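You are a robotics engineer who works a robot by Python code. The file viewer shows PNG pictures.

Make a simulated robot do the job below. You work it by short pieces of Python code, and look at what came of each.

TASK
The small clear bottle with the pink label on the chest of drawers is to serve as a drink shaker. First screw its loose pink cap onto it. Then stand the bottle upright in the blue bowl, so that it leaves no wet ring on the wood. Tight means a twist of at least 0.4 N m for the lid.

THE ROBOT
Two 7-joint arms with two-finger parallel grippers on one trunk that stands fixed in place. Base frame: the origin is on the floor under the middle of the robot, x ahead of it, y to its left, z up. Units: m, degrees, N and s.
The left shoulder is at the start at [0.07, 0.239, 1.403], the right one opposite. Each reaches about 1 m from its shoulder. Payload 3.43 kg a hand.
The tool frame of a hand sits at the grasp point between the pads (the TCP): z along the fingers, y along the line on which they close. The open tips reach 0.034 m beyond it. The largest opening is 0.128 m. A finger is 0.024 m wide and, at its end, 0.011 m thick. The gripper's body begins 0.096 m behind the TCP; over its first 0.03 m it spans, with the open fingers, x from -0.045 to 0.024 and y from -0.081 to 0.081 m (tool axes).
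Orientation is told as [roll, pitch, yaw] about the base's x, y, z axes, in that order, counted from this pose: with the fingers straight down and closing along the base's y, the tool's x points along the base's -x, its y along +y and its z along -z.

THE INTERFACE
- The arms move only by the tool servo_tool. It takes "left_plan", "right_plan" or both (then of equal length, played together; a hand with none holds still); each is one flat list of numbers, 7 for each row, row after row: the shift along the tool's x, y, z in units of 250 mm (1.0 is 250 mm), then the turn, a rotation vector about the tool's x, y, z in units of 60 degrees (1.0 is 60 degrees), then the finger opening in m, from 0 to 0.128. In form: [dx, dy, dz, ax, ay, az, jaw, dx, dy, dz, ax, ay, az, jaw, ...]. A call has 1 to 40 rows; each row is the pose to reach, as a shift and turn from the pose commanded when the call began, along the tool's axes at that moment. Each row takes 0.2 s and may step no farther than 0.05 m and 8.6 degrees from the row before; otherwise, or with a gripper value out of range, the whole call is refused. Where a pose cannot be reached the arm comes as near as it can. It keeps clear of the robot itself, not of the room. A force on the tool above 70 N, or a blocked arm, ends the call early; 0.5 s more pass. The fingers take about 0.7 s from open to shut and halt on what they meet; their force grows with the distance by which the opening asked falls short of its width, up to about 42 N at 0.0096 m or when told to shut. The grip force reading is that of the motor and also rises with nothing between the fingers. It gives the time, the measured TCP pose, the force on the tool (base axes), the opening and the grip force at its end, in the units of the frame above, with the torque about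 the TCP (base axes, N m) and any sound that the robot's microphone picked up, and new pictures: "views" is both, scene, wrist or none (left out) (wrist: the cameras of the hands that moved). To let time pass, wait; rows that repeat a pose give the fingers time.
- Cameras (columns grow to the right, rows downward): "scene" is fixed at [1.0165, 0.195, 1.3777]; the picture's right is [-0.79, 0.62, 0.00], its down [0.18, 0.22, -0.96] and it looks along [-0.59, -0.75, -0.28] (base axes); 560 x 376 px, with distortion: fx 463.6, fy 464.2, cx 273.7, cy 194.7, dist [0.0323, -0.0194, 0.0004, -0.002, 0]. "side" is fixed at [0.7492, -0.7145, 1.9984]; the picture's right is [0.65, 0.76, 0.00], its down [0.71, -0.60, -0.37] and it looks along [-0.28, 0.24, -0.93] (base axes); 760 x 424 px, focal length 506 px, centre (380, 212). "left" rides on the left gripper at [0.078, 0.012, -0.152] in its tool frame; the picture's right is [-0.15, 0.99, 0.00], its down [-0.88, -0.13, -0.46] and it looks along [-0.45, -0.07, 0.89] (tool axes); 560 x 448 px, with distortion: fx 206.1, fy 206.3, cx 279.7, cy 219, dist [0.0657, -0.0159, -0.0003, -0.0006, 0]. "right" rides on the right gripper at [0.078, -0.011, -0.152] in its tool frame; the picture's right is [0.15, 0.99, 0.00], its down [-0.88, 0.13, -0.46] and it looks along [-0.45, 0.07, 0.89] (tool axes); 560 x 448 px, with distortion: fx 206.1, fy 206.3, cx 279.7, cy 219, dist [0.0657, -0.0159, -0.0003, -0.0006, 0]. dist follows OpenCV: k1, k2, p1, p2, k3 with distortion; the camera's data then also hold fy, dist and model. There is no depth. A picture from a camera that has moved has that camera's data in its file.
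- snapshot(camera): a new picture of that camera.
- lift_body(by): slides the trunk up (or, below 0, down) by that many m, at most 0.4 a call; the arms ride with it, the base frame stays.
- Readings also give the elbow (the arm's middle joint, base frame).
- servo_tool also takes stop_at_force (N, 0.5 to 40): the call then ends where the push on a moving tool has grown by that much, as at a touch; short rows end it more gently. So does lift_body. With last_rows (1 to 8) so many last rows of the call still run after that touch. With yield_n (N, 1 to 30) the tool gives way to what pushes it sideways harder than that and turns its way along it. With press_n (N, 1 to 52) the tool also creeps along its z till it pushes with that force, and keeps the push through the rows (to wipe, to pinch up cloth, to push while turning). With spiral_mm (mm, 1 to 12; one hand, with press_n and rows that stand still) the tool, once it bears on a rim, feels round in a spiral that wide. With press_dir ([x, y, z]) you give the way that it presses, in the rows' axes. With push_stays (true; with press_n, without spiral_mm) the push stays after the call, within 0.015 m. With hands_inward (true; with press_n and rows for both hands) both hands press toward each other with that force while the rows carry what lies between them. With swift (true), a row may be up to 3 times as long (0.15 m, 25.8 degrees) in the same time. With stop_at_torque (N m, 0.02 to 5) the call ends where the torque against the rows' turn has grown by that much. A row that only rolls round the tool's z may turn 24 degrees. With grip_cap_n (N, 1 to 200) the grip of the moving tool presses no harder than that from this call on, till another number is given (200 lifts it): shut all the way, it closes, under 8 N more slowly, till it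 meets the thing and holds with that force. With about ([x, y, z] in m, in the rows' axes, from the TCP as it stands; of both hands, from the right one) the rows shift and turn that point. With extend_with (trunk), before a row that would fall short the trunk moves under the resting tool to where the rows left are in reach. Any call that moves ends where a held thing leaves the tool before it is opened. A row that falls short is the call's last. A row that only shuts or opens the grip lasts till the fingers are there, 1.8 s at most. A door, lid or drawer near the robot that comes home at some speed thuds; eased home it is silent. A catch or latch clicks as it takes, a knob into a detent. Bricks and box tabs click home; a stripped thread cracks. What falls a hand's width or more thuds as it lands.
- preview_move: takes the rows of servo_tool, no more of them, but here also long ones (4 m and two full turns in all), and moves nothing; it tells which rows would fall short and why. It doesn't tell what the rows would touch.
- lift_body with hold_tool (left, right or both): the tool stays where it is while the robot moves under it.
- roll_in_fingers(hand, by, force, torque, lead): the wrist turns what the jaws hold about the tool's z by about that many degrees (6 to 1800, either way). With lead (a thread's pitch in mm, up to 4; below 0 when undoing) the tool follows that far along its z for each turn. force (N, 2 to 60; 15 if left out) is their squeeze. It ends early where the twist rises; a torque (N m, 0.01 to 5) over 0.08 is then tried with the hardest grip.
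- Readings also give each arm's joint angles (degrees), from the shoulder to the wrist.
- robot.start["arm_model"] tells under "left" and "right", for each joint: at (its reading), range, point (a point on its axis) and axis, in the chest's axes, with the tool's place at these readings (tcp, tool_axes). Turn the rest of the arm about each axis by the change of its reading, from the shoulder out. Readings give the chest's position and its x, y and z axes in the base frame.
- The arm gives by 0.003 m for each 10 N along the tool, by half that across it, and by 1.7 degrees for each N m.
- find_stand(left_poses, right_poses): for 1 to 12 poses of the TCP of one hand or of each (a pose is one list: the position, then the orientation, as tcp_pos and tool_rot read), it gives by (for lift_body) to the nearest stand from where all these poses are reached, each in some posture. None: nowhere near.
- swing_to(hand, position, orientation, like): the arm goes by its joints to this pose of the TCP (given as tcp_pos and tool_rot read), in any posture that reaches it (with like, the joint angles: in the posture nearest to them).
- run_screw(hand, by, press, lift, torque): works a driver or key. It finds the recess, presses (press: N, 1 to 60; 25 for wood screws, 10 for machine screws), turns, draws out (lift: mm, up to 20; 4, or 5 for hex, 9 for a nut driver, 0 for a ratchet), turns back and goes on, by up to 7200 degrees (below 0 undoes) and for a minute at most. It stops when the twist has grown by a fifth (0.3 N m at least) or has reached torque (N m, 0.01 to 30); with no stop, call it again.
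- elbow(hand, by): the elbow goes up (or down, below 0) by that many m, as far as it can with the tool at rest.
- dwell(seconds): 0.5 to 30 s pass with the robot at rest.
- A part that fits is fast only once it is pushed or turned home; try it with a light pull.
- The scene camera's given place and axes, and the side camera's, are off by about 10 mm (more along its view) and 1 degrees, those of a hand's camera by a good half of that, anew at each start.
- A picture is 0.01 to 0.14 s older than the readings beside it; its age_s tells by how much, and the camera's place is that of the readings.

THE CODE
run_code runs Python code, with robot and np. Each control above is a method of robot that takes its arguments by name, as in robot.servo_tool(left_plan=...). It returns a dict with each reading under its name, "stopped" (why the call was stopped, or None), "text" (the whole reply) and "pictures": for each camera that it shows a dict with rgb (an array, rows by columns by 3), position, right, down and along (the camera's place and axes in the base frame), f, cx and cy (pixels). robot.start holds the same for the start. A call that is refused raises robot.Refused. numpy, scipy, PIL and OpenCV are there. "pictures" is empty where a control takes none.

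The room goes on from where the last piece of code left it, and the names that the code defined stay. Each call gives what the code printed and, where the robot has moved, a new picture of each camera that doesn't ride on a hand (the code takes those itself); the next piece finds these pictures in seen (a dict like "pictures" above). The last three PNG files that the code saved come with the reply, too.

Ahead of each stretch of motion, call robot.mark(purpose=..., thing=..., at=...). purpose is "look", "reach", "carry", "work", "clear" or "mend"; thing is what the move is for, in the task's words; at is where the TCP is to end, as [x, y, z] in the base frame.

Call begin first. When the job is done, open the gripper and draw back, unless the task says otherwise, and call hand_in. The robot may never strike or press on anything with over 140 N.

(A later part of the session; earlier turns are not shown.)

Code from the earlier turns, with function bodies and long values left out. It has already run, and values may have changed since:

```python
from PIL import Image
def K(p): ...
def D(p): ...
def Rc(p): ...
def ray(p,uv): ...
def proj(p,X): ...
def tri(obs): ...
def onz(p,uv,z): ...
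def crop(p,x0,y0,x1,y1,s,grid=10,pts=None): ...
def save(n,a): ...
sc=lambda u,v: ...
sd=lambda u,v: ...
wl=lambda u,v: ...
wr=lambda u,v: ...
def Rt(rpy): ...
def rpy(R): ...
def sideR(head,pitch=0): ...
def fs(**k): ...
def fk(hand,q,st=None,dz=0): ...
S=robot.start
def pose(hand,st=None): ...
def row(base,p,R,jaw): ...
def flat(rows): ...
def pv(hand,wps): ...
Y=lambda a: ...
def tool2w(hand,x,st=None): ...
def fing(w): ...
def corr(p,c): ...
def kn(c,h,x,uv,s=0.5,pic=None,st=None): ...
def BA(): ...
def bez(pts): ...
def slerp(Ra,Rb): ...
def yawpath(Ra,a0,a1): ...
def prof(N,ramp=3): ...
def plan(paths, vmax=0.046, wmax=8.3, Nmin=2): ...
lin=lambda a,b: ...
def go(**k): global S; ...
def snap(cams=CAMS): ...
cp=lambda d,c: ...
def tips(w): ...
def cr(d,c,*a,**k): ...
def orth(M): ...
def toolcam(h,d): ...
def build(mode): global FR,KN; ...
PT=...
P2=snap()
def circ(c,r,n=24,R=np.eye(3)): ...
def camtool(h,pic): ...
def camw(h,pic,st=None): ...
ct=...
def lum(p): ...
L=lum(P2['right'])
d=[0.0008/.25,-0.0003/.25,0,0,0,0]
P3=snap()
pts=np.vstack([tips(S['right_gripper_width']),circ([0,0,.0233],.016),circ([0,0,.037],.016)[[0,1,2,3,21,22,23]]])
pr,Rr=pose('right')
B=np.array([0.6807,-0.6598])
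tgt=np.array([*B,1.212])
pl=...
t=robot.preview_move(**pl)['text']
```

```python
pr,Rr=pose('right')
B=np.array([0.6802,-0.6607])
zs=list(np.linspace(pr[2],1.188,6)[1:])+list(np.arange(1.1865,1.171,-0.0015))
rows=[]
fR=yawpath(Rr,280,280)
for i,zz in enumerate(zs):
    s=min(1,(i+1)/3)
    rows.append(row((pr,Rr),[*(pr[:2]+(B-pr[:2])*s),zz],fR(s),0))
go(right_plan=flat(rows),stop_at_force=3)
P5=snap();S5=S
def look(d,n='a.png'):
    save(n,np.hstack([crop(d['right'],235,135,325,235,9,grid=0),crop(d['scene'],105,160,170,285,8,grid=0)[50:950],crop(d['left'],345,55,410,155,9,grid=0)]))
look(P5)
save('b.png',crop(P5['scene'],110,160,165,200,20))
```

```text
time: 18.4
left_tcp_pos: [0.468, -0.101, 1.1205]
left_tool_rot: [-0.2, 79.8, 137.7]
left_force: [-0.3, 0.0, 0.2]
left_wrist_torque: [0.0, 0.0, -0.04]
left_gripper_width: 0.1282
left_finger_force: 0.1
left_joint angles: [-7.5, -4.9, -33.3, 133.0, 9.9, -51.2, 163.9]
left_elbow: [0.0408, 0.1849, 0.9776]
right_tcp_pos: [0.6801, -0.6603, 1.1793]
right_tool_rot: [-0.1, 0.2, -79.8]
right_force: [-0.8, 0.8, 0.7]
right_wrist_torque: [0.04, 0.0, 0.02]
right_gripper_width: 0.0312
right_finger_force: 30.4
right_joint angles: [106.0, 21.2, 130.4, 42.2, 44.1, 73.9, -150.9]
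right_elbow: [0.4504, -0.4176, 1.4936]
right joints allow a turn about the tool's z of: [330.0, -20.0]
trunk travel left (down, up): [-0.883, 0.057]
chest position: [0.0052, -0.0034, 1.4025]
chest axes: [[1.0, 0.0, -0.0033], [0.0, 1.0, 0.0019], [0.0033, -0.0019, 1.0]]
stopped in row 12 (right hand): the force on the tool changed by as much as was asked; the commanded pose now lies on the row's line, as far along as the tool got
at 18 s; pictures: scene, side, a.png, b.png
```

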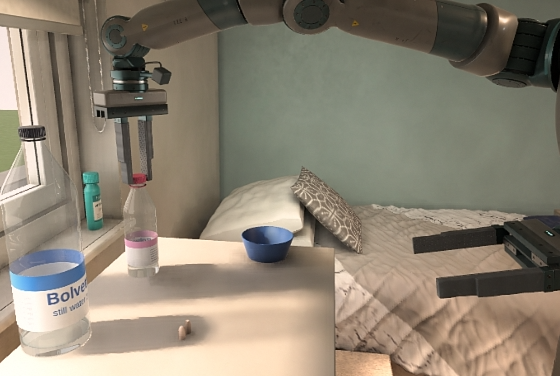

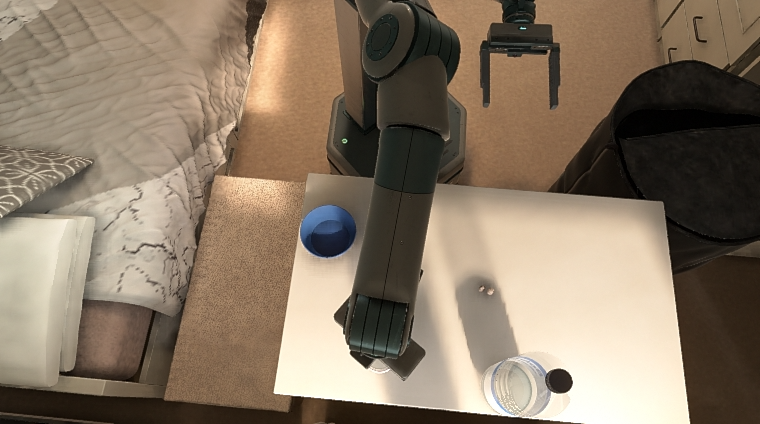

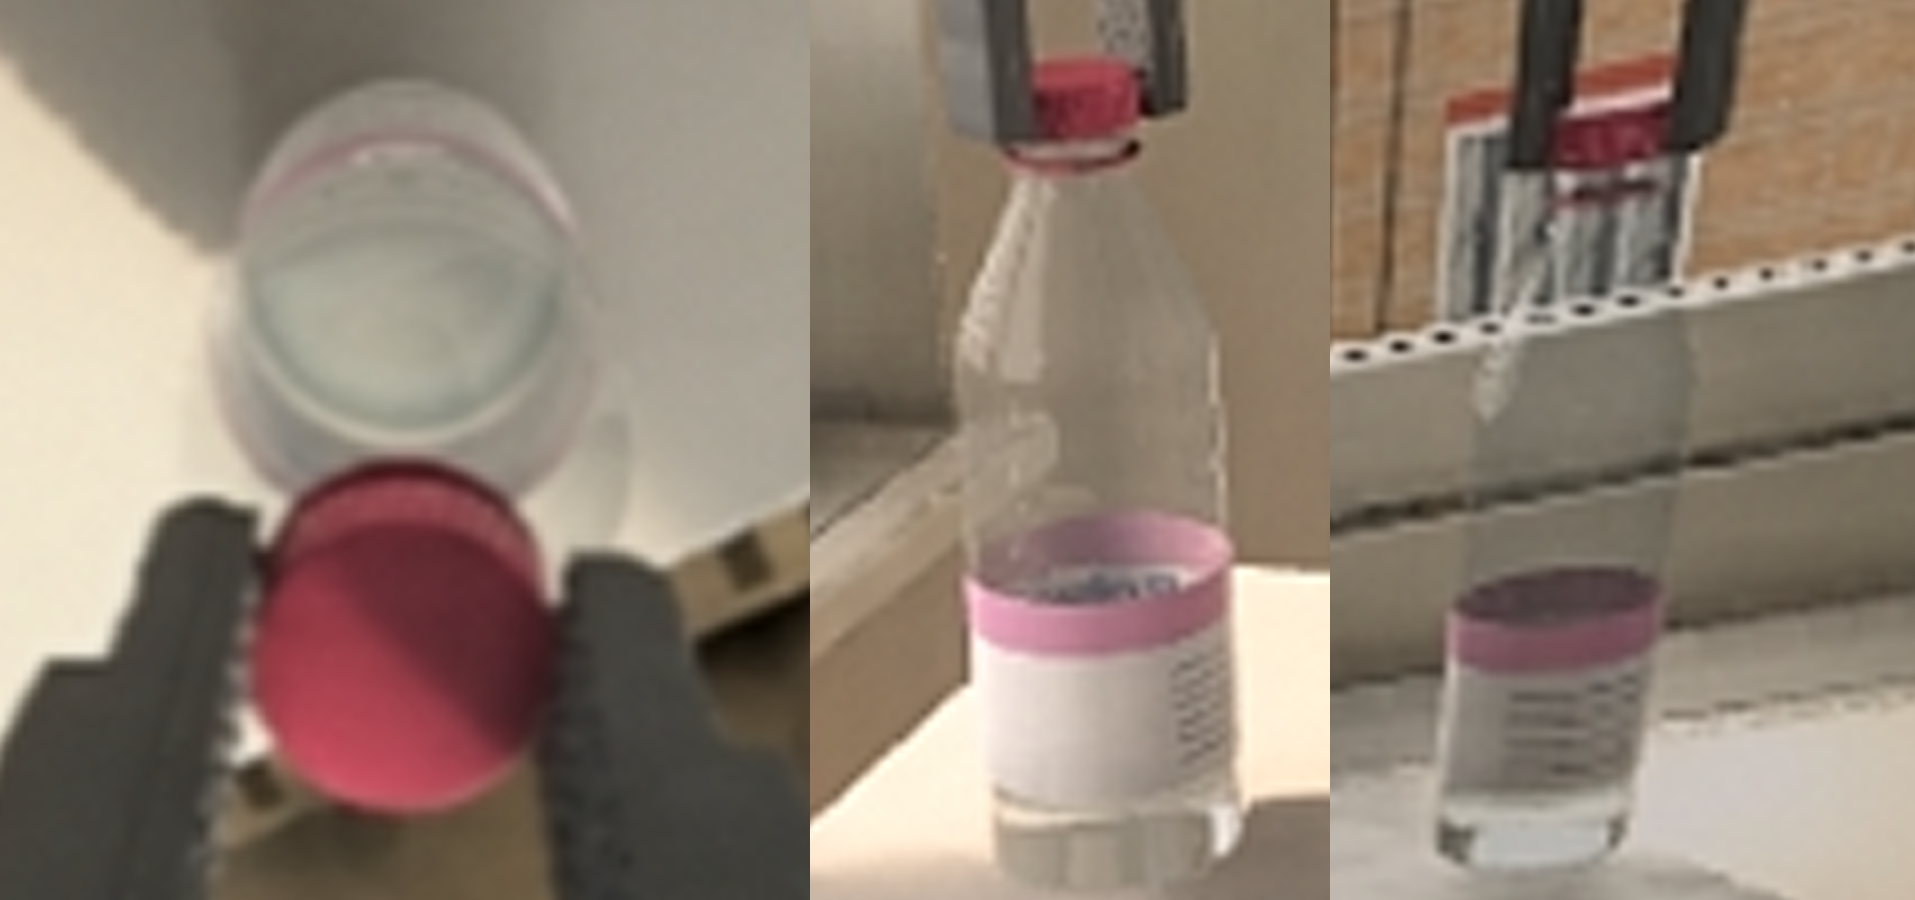

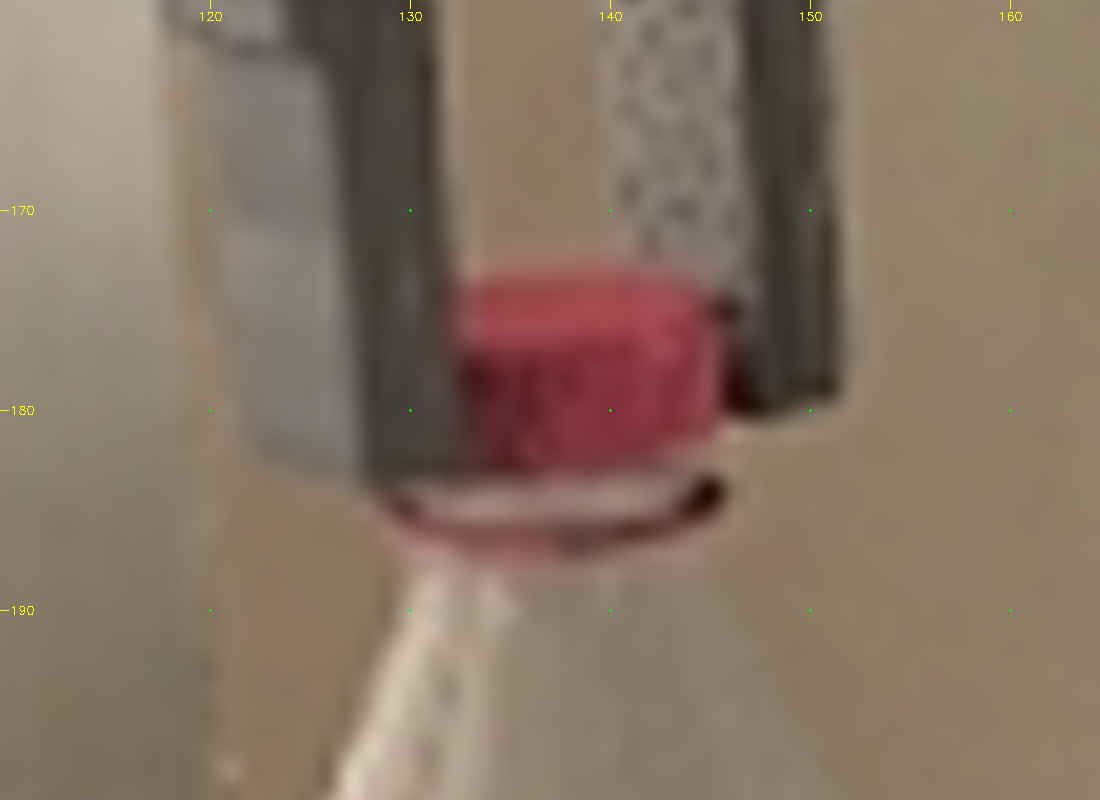

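```python
robot.mark(purpose='work',thing='pink cap',at=[*map(float,B),1.176])
def rollrows(angs,jaw=0.0,lead=0.0): return flat([[0,0,a/360*lead/.25,0,0,a/60,jaw] for a in angs])
angs=np.cumsum([0,4,10,16,18,18,18,18,18,18,12])
go(right_plan=rollrows(angs),press_n=10,stop_at_torque=0.25)
P6=snap();S6=S
look(P6)
```

```text
time: 21.4
left_tcp_pos: [0.4678, -0.1008, 1.1208]
left_tool_rot: [-0.2, 79.8, 137.6]
left_force: [0.5, -0.7, 0.1]
left_wrist_torque: [-0.02, 0.0, -0.01]
left_gripper_width: 0.1282
left_finger_force: 0.0
left_joint angles: [-7.5, -5.0, -33.3, 132.9, 9.8, -51.2, 163.9]
left_elbow: [0.0416, 0.1836, 0.98]
right_tcp_pos: [0.681, -0.6597, 1.178]
right_tool_rot: [-0.2, -0.2, 130.5]
right_force: [-0.3, 0.8, 9.0]
right_wrist_torque: [-0.03, 0.03, 0.04]
right_gripper_width: 0.0312
right_finger_force: 30.7
right_joint angles: [100.1, 18.0, 113.5, 42.0, 63.8, 80.2, -6.2]
right_elbow: [0.4637, -0.3997, 1.4602]
right joints allow a turn about the tool's z of: [180.0, -170.0]
trunk travel left (down, up): [-0.883, 0.057]
chest position: [0.0016, -0.0018, 1.4033]
chest axes: [[1.0, 0.0001, -0.0022], [-0.0001, 1.0, 0.0008], [0.0022, -0.0008, 1.0]]
at 21 s; pictures: scene, side, a.png
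```

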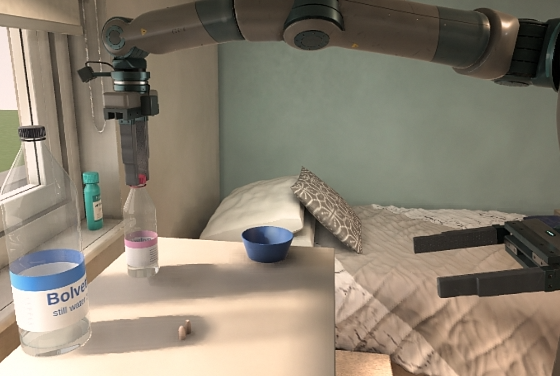

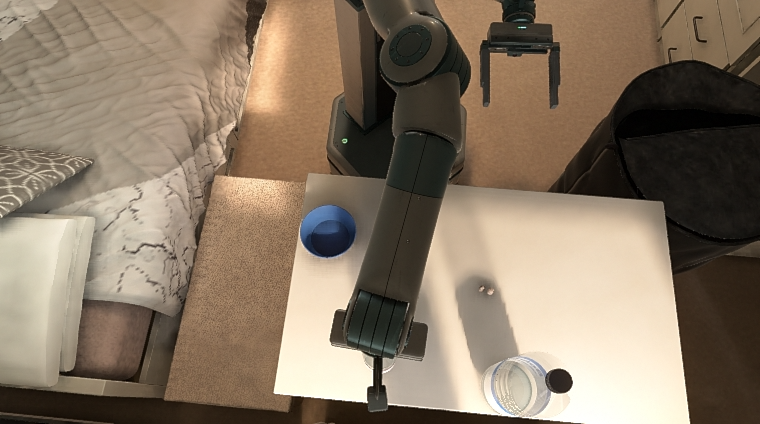

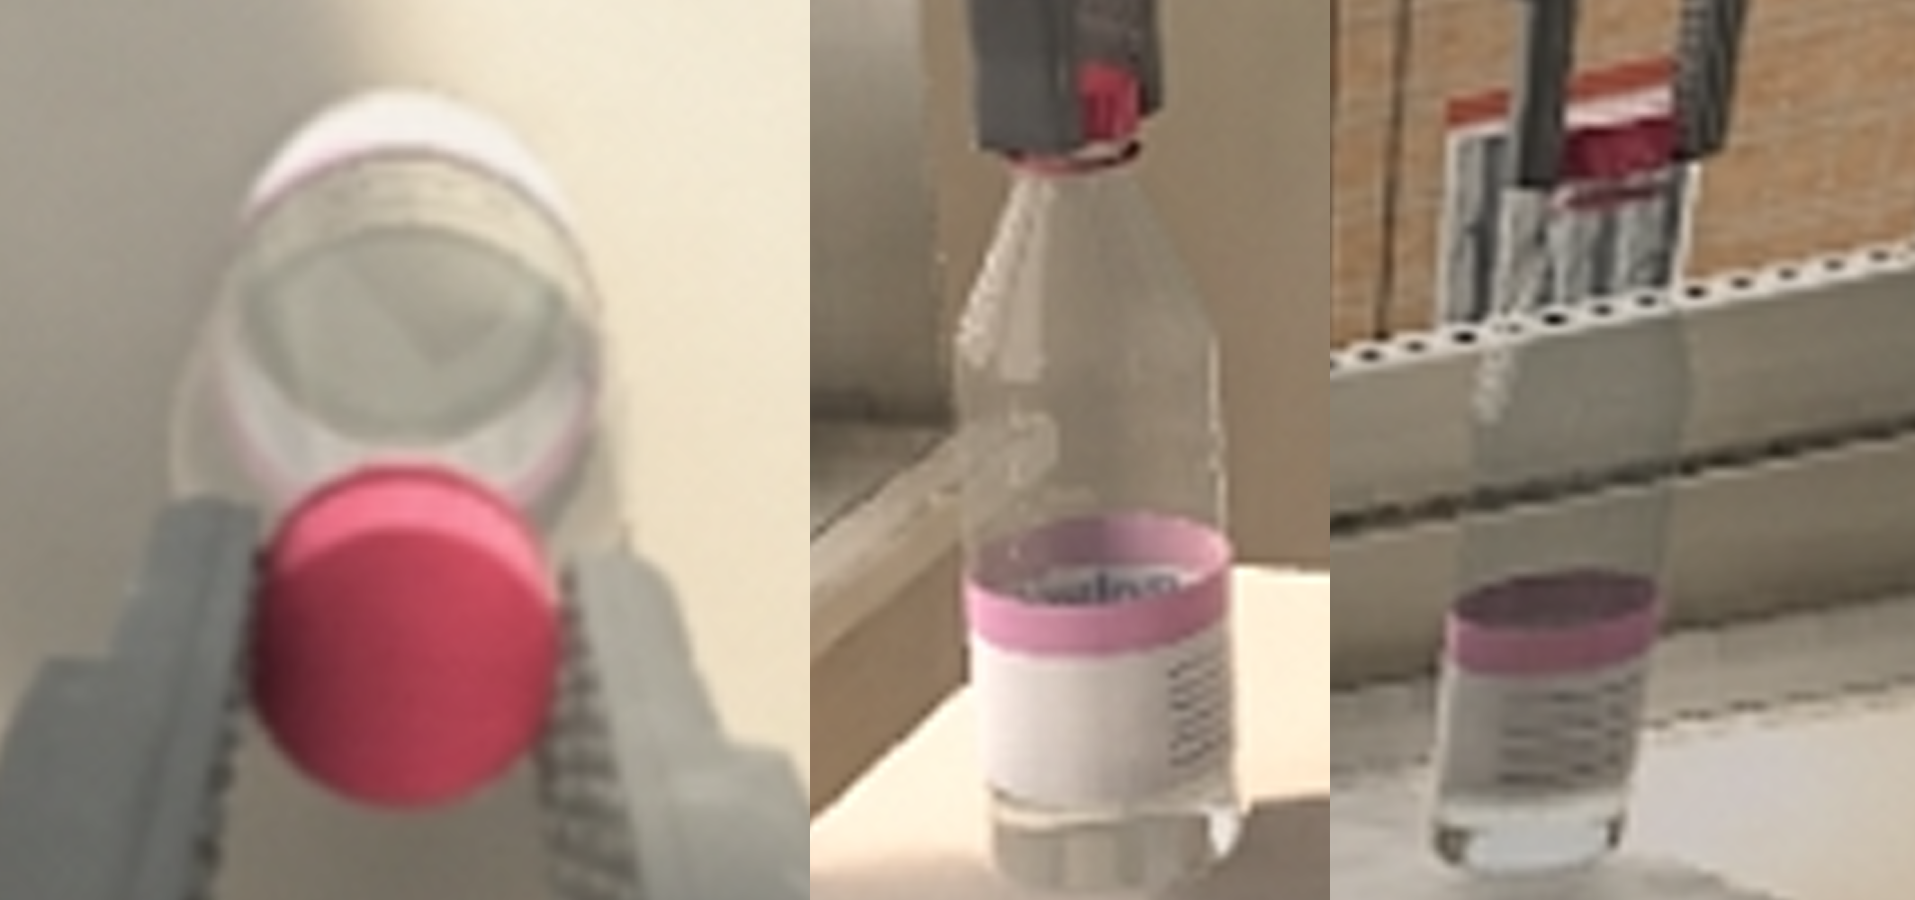

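```python
angs=np.cumsum([8,16,18,18,18,18,18,18,16,12,6])
go(right_plan=rollrows(angs),press_n=10,stop_at_torque=0.25)
P7=snap();S7=S
look(P7)
save('b.png',np.hstack([crop(d['scene'],118,165,158,200,16) for d in (P5,P6,P7)]))
```

```text
time: 24.2
left_tcp_pos: [0.468, -0.1008, 1.1207]
left_tool_rot: [-0.2, 79.8, 137.6]
left_force: [0.4, -0.4, -0.1]
left_wrist_torque: [-0.01, 0.0, -0.03]
left_gripper_width: 0.1282
left_finger_force: 0.1
left_joint angles: [-7.5, -5.0, -33.3, 132.9, 9.8, -51.2, 163.9]
left_elbow: [0.0428, 0.1822, 0.9783]
right_tcp_pos: [0.6807, -0.66, 1.1777]
right_tool_rot: [0.0, 0.1, -35.7]
right_force: [-0.5, -0.2, 9.0]
right_wrist_torque: [0.04, 0.03, 0.09]
right_gripper_width: 0.0312
right_finger_force: 30.6
right_joint angles: [95.5, 16.7, 101.5, 41.8, 76.7, 85.3, 158.2]
right_elbow: [0.4687, -0.3938, 1.4351]
right joints allow a turn about the tool's z of: [10.0, -340.0]
trunk travel left (down, up): [-0.883, 0.057]
chest position: [0.0017, -0.0019, 1.4033]
chest axes: [[1.0, 0.0, -0.0023], [0.0, 1.0, 0.0008], [0.0023, -0.0008, 1.0]]
at 24 s; pictures: scene, side, a.png, b.png
```

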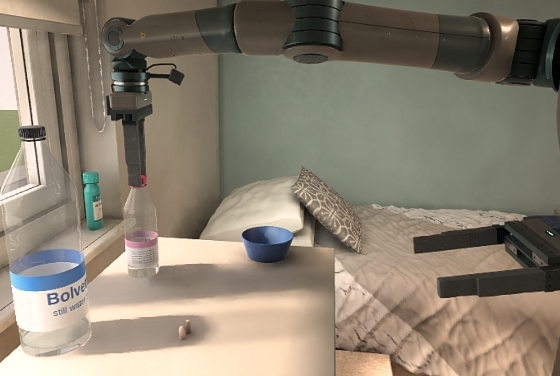

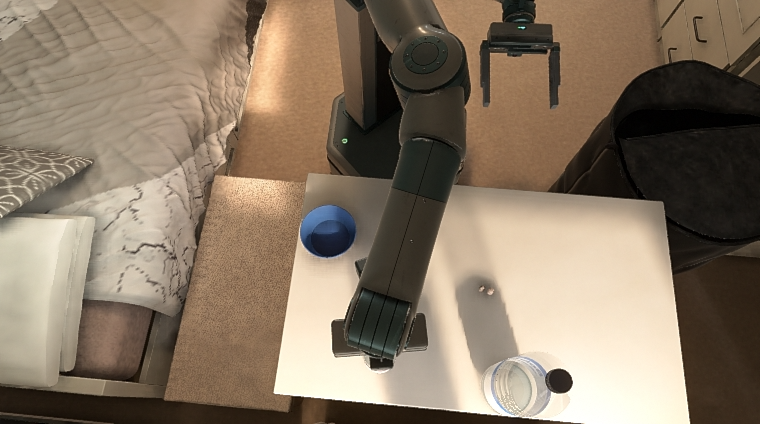

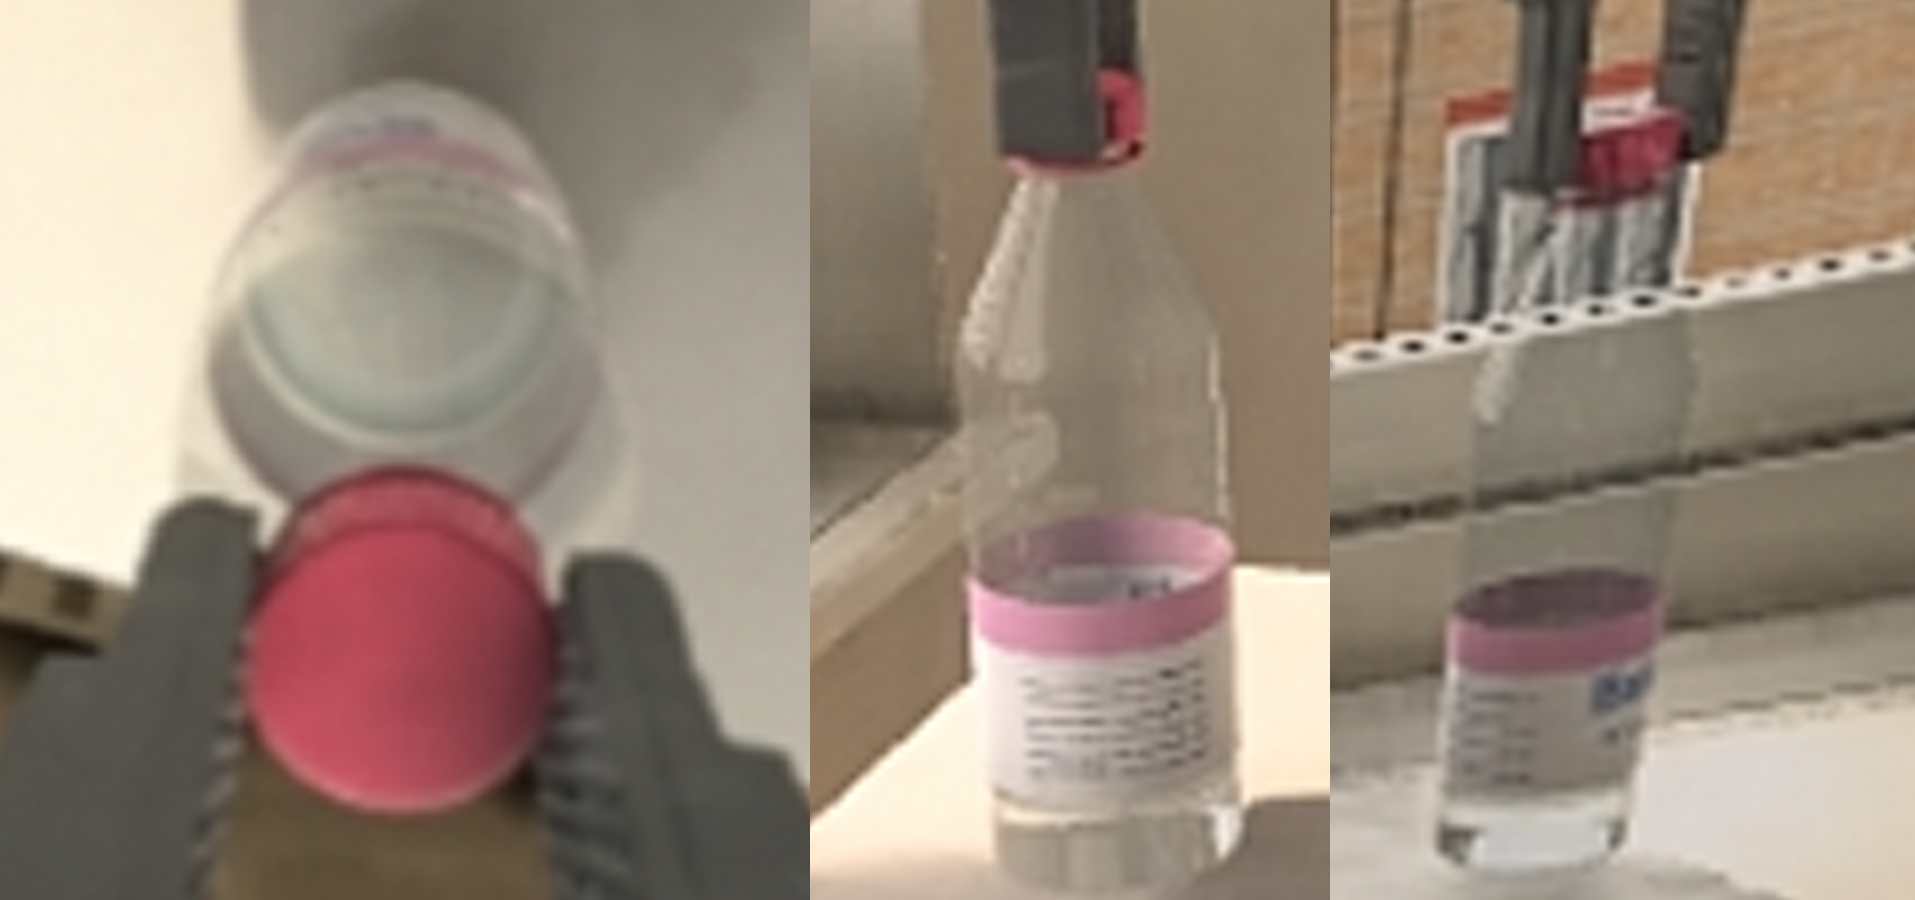

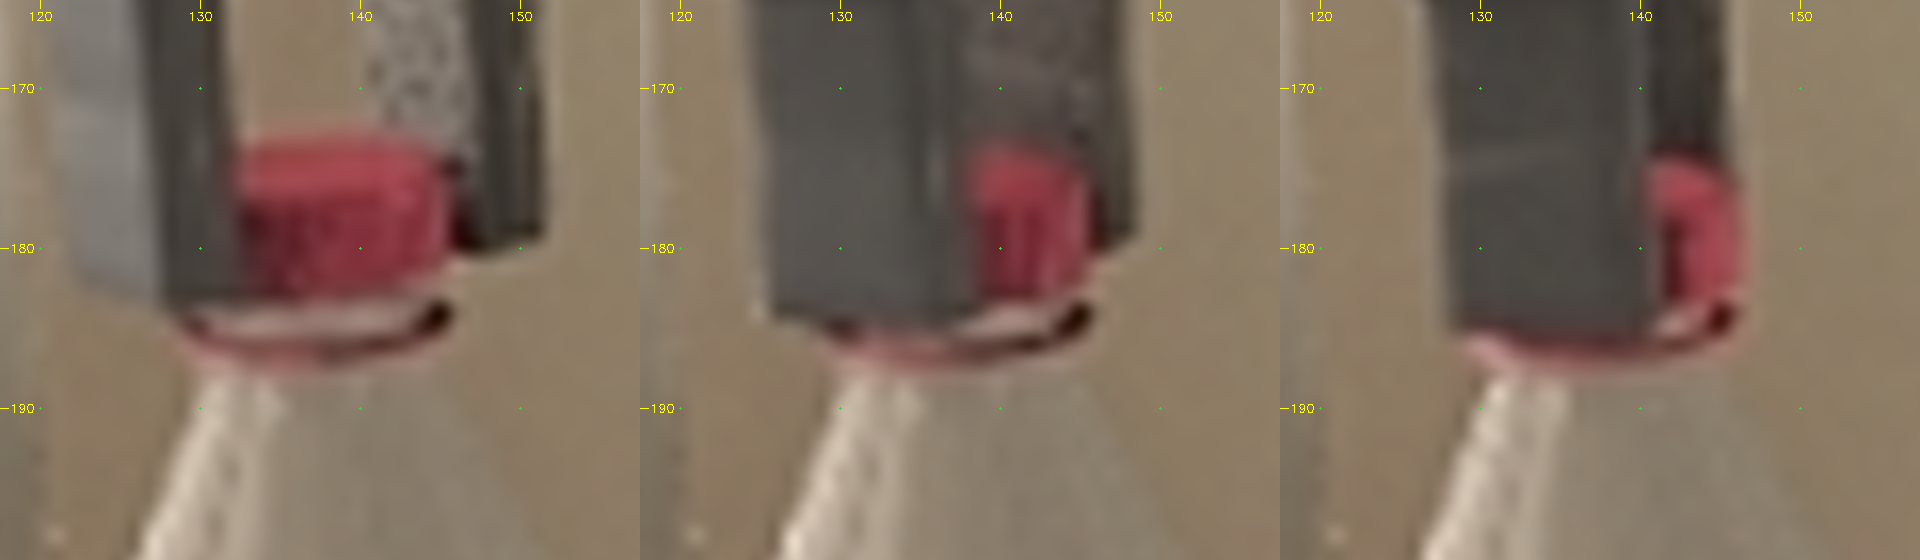

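```python
M=np.array([0.50,-0.44])
robot.mark(purpose='carry',thing='small clear bottle with the pink label',at=[0.50,-0.44,1.232])
go(right_plan=flat([[0,0,-d/.25,0,0,0,0] for d in (0.003,0.008,0.014)]))
P8=snap();S8=S
look(P8)
pr,Rr=pose('right');pl_,Rl=pose('left')
paths={'right':(bez([pr,pr+[-0.01,0.015,0.04],[0.57,-0.545,1.232],[*M,1.232]]),yawpath(Rr,-36,85),lin(0,0)),
       'left':(bez([pl_,[0.43,-0.30,1.11],[0.45,-0.375,1.10],[*M,1.095]]),slerp(Rl,sideR(-57,10)),lambda s:0.128-0.028*s**4)}
for s in np.linspace(.6,1,9):
    b=np.array([*paths['right'][0](s)[:2],1.095]);print(round(s,2),np.round(paths['left'][1](s).T@(b-paths['left'][0](s)),3))
pl=plan(paths);print(len(pl['left_plan'])/7,robot.preview_move(**pl)['text'])
```

```text
time: 25.4
left_tcp_pos: [0.4681, -0.1009, 1.1219]
left_tool_rot: [-0.1, 79.8, 137.7]
left_force: [0.6, 0.4, 0.7]
left_wrist_torque: [-0.01, 0.0, 0.0]
left_gripper_width: 0.1282
left_finger_force: 0.0
left_joint angles: [-7.6, -4.9, -33.3, 133.1, 9.9, -51.2, 163.9]
left_elbow: [0.0413, 0.1834, 0.9774]
right_tcp_pos: [0.6812, -0.6604, 1.1862]
right_tool_rot: [-0.1, 0.3, -35.9]
right_force: [-0.2, 0.4, -1.7]
right_wrist_torque: [-0.04, -0.01, -0.01]
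right_gripper_width: 0.0312
right_finger_force: 29.9
right_joint angles: [96.4, 16.6, 101.0, 41.9, 76.4, 86.1, 158.4]
right_elbow: [0.4704, -0.3938, 1.4405]
right joints allow a turn about the tool's z of: [10.0, -340.0]
trunk travel left (down, up): [-0.883, 0.057]
chest position: [0.0047, -0.0034, 1.4024]
chest axes: [[1.0, 0.0, -0.0033], [0.0, 1.0, 0.0017], [0.0033, -0.0017, 1.0]]
0.6 [0.035 0.026 0.245]
0.65 [0.031 0.018 0.215]
0.7 [0.027 0.012 0.185]
0.75 [0.023 0.007 0.154]
0.8 [0.018 0.003 0.124]
0.85 [0.014 0.001 0.093]
0.9 [ 0.009 -0.001  0.062]
0.95 [ 0.005 -0.001  0.031]
1.0 [0. 0. 0.]
18.0 left hand would fall short: row 4, 5, 6, 7, 8, 9, 10, 11, 12, 13, 14, 15, 16, 17, 18 (row 4: the arm would meet the robot's body; short by 0.021 m and 1.0 degrees; another posture of the arm reaches the last pose; with extend_with the robot looks for a place from which the rows are in reach)
at 26 s; pictures: scene, side, a.png
```

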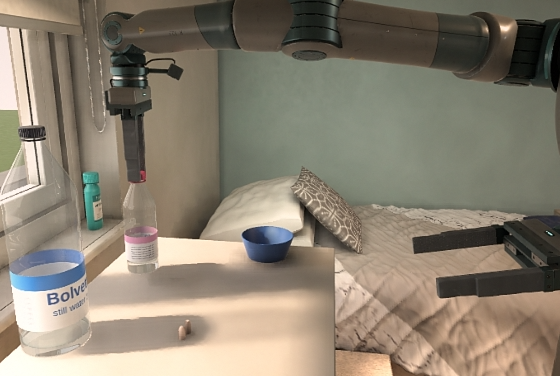

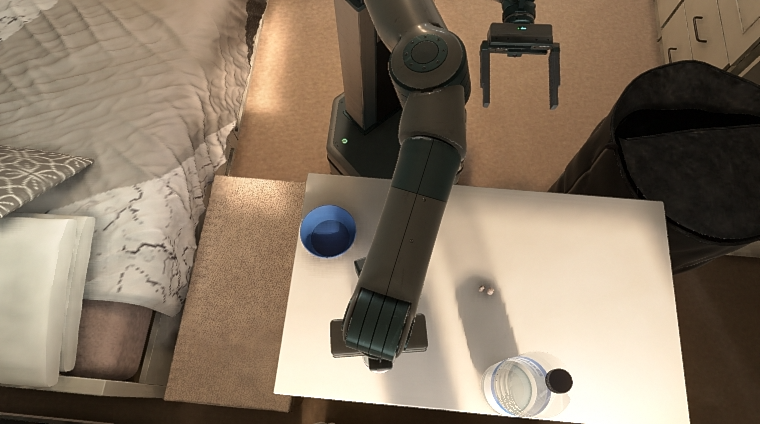

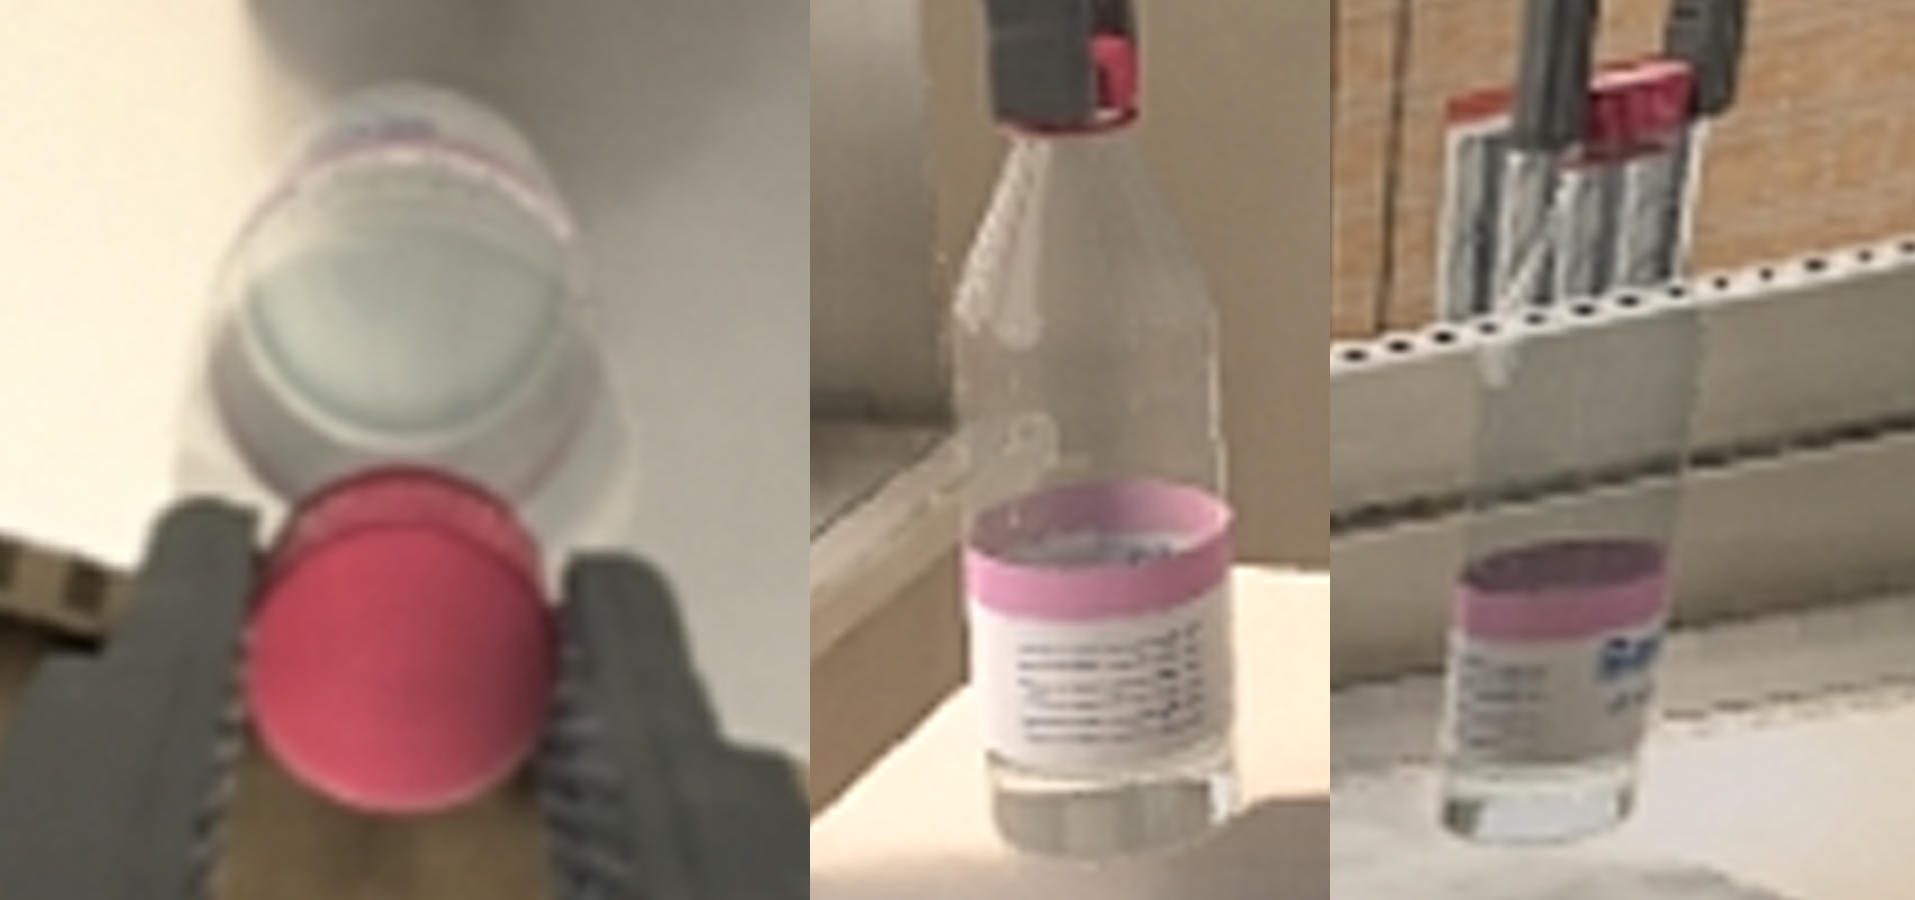

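```python
def mk(M,head,pitch=10,zr=1.232,mid=(0.02,0.0),rf=1.6):
    M=np.array(M);dv=np.array([np.cos(np.radians(head)),np.sin(np.radians(head))]);zl=zr-0.137
    f=slerp(Rl,sideR(head,pitch))
    a=M-dv*0.22+mid;b=M-dv*0.11
    return {'right':(bez([pr,pr+[-0.01,0.015,0.04],[*(M+dv*0.11),zr],[*M,zr]]),yawpath(Rr,-36,85),lin(0,0)),
       'left':(bez([pl_,[*a,zl+.02],[*b,zl+.005],[*M,zl]]),lambda s:f(1-(1-s)**rf),lambda s:0.128-0.028*s**4)}
for M_,h,mid in [((.5,-.44),-68,(.08,.05)),((.52,-.40),-68,(.08,.05)),((.55,-.38),-68,(.05,.03)),((.56,-.35),-70,(.04,.02)),((.56,-.32),-72,(.03,.0)),((.58,-.30),-72,(.02,.0)),((.58,-.27),-75,(.0,-.02))]:
    pl=plan(mk(M_,h,mid=mid));print(M_,h,len(pl['left_plan'])/7,robot.preview_move(**pl)['text'][:260])
```

```text
code22:7: RuntimeWarning: invalid value encountered in scalar power
  'left':(bez([pl_,[*a,zl+.02],[*b,zl+.005],[*M,zl]]),lambda s:f(1-(1-s)**rf),lambda s:0.128-0.028*s**4)}
numpy/linalg/_linalg.py:2431: RuntimeWarning: invalid value encountered in det
  r = _umath_linalg.det(a, signature=signature)
Traceback (most recent call last):
  File "code22", line 9, in <module>
    pl=plan(mk(M_,h,mid=mid));print(M_,h,len(pl['left_plan'])/7,robot.preview_move(**pl)['text'][:260])
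  File "code8", line 19, in plan
    ps=np.array([fp(s) for s in ss]);Rs=Rot.from_matrix([fR(s) for s in ss])
                                        ~~~~~~~~~~~~~~~^^^^^^^^^^^^^^^^^^^^^
numpy.linalg.LinAlgError: SVD did not converge
at 26 s; pictures: none, as the robot has not moved
```

```python
def prof(N,ramp=3):
    v=np.array([min(1,(i+.7)/ramp,(N-i-.3)/ramp) for i in range(N)]);return np.clip(np.cumsum(v)/v.sum(),0,1)
for M_,h,mid in [((.5,-.44),-68,(.08,.05)),((.52,-.40),-68,(.08,.05)),((.55,-.38),-68,(.05,.03)),((.56,-.35),-70,(.04,.02)),((.56,-.32),-72,(.03,.0)),((.58,-.30),-72,(.02,.0)),((.58,-.27),-75,(.0,-.02))]:
    pl=plan(mk(M_,h,mid=mid));print(M_,h,len(pl['left_plan'])/7,robot.preview_move(**pl)['text'][:260])
```

```text
(0.5, -0.44) -68 18.0 left hand would fall short: row 10, 11, 12, 13, 14, 15, 16, 17, 18 (row 10: the arm would meet the robot's body; short by 0.012 m and 1.0 degrees; another posture of the arm reaches the last pose; with extend_with the robot looks for a place from which the row
(0.52, -0.4) -68 18.0 left hand would fall short: row 14, 15, 16, 17, 18 (row 14: the arm would meet the robot's body; short by 0.021 m and 1.0 degrees; another posture of the arm reaches the last pose; with extend_with the robot looks for a place from which the rows are in reach)
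(0.55, -0.38) -68 18.0 every row is in reach
(0.56, -0.35) -70 18.0 every row is in reach
(0.56, -0.32) -72 18.0 right hand would fall short: row 17, 18 (row 17: the arm would meet the robot's body; short by 0.006 m and 2.0 degrees; another posture of the arm reaches the last pose; with extend_with the robot looks for a place from which the rows are in reach)
(0.58, -0.3) -72 18.0 right hand would fall short: row 16, 17, 18 (row 16: the arm would meet the robot's body; short by 0.007 m and 2.0 degrees; another posture of the arm reaches the last pose; with extend_with the robot looks for a place from which the rows are in reach)
(0.58, -0.27) -75 18.0 right hand would fall short: row 15, 16, 17, 18 (row 15: the arm would meet the robot's body; short by 0.028 m and 8.0 degrees; another posture of the arm reaches the last pose; with extend_with the robot looks for a place from which the rows are in reach)
at 26 s; pictures: scene, side
```

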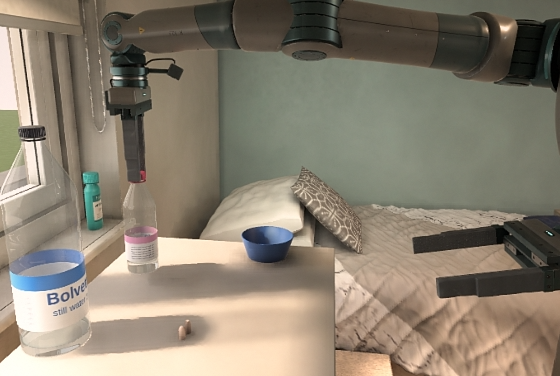

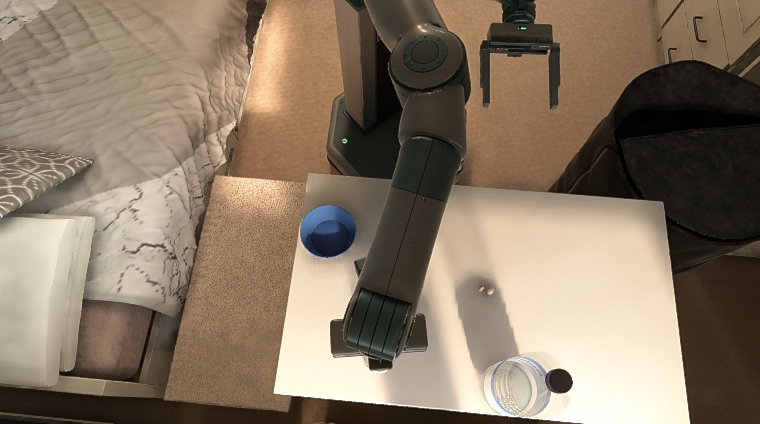

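```python
for M_,h in [((.575,-.39),-68),((.575,-.42),-68),((.575,-.36),-68),((.555,-.39),-68),((.595,-.39),-68),((.59,-.41),-66)]:
    pl=plan(mk(M_,h,mid=(.04,.03)));print(M_,h,len(pl['left_plan'])/7,robot.preview_move(**pl)['text'][:200])
M=np.array([.575,-.39]);HEAD=-68
paths=mk(M,HEAD,mid=(.04,.03));pl=plan(paths)
ex=[([*M,1.232],Y(20)),([.49,-.49,1.26],Y(20)),([.4146,-.58,1.25],Y(20)),([.4146,-.58,1.18],Y(20))]
dv=sideR(HEAD,0)[:,2]
exl=[np.array([*M,1.095])-dv*k for k in (0,.08,.12,.12)]
print(robot.preview_move(right_plan=pl['right_plan']+flat([row((pr,Rr),p,R,0) for p,R in ex]),left_plan=pl['left_plan']+flat([row((pl_,Rl),p,sideR(HEAD,10),.1) for p in exl]))['text'])
for s in np.linspace(.6,1,9):
    b=np.array([*paths['right'][0](s)[:2],1.095]);print(round(s,2),np.round(paths['left'][1](s).T@(b-paths['left'][0](s)),3))
```

```text
(0.575, -0.39) -68 18.0 every row is in reach
(0.575, -0.42) -68 18.0 left hand would fall short: row 16, 17, 18 (row 16: the arm would meet the robot's body; short by 0.02 m and 1.0 degrees; another posture of the arm reaches the last pose; with extend_with the robot l
(0.575, -0.36) -68 18.0 every row is in reach
(0.555, -0.39) -68 18.0 every row is in reach
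(0.595, -0.39) -68 18.0 every row is in reach
(0.59, -0.41) -66 18.0 left hand would fall short: row 15, 16, 17, 18 (row 15: the arm would meet the robot's body; short by 0.007 m and 0.0 degrees; another posture of the arm reaches the last pose; with extend_with the ro
every row is in reach
0.6 [0.039 0.045 0.273]
0.65 [0.034 0.034 0.24 ]
0.7 [0.03  0.024 0.206]
0.75 [0.025 0.016 0.171]
0.8 [0.02  0.01  0.136]
0.85 [0.015 0.005 0.101]
0.9 [0.01  0.002 0.067]
0.95 [0.005 0.001 0.033]
1.0 [0. 0. 0.]
at 26 s; pictures: scene, side
```

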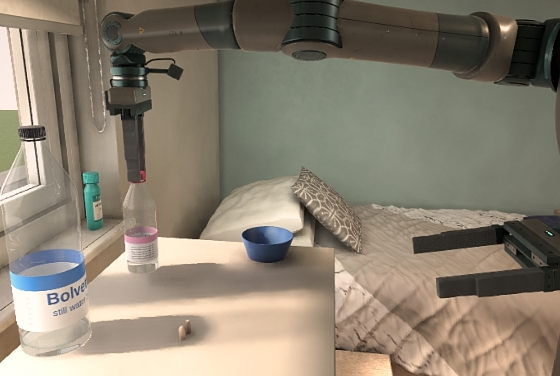

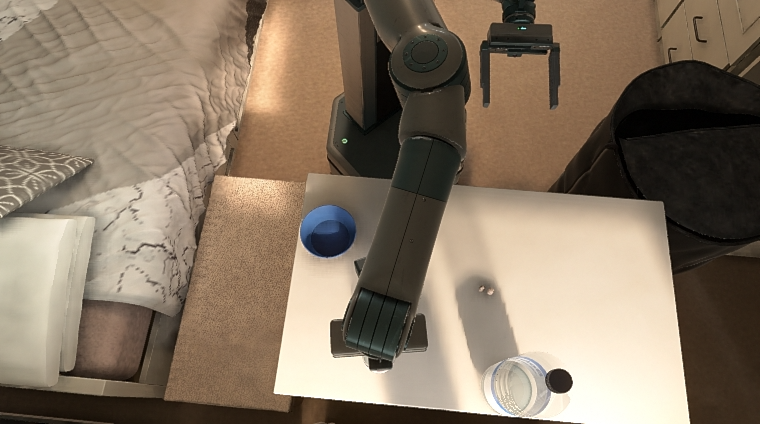

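```python
M=np.array([.575,-.375])
pl=plan(mk(M,HEAD,mid=(.04,.03)));t=robot.preview_move(**pl)['text'];print(t)
if t.startswith('every'):
    robot.mark(purpose='carry',thing='small clear bottle with the pink label',at=[.575,-.375,1.232])
    go(**pl)
    P9=snap();S9=S
    def botpts(st=None,r=.0325):
        return tool2w('right',np.vstack([circ([0,0,.0233],.016),circ([0,0,.042],.0165),circ([0,0,.149],r),circ([0,0,.2315],r)]),st)
    bp=botpts()
    save('a.png',np.hstack([crop(P9['left'],180,0,400,330,3,grid=20,pts=proj(camw('left',P9['left']),bp)),crop(P9['right'],220,110,340,220,9,pts=proj(camw('right',P9['right']),bp))]))
    u,v_=proj(cp(P9,'scene'),[*M,1.11])[0].astype(int)
    save('b.png',crop(P9['scene'],u-70,v_-85,u+100,v_+85,6,pts=proj(cp(P9,'scene'),bp)))
```

```text
every row is in reach
time: 31.1
left_tcp_pos: [0.5763, -0.3739, 1.0957]
left_tool_rot: [0.1, 79.8, 112.4]
left_force: [0.5, -1.3, 0.7]
left_wrist_torque: [0.01, 0.03, -0.03]
left_gripper_width: 0.1017
left_finger_force: 0.0
left_joint angles: [33.0, -12.1, -55.5, 79.7, 36.8, -28.4, 165.1]
left_elbow: [0.3118, 0.1214, 1.0656]
right_tcp_pos: [0.5747, -0.3752, 1.2321]
right_tool_rot: [0.0, 0.0, 85.0]
right_force: [-0.4, 0.6, -0.5]
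right_wrist_torque: [-0.03, 0.01, -0.04]
right_gripper_width: 0.0312
right_finger_force: 29.9
right_joint angles: [126.8, -19.4, 131.8, 105.5, 59.1, 58.5, 31.0]
right_elbow: [0.412, -0.1203, 1.6327]
left joints allow a turn about the tool's z of: [360.0, 0.0]
right joints allow a turn about the tool's z of: [0.0, -210.0]
trunk travel left (down, up): [-0.883, 0.057]
chest position: [0.0056, -0.0018, 1.4037]
chest axes: [[1.0, 0.0, -0.004], [0.0, 1.0, 0.0011], [0.004, -0.0011, 1.0]]
at 31 s; pictures: scene, side, a.png, b.png
```

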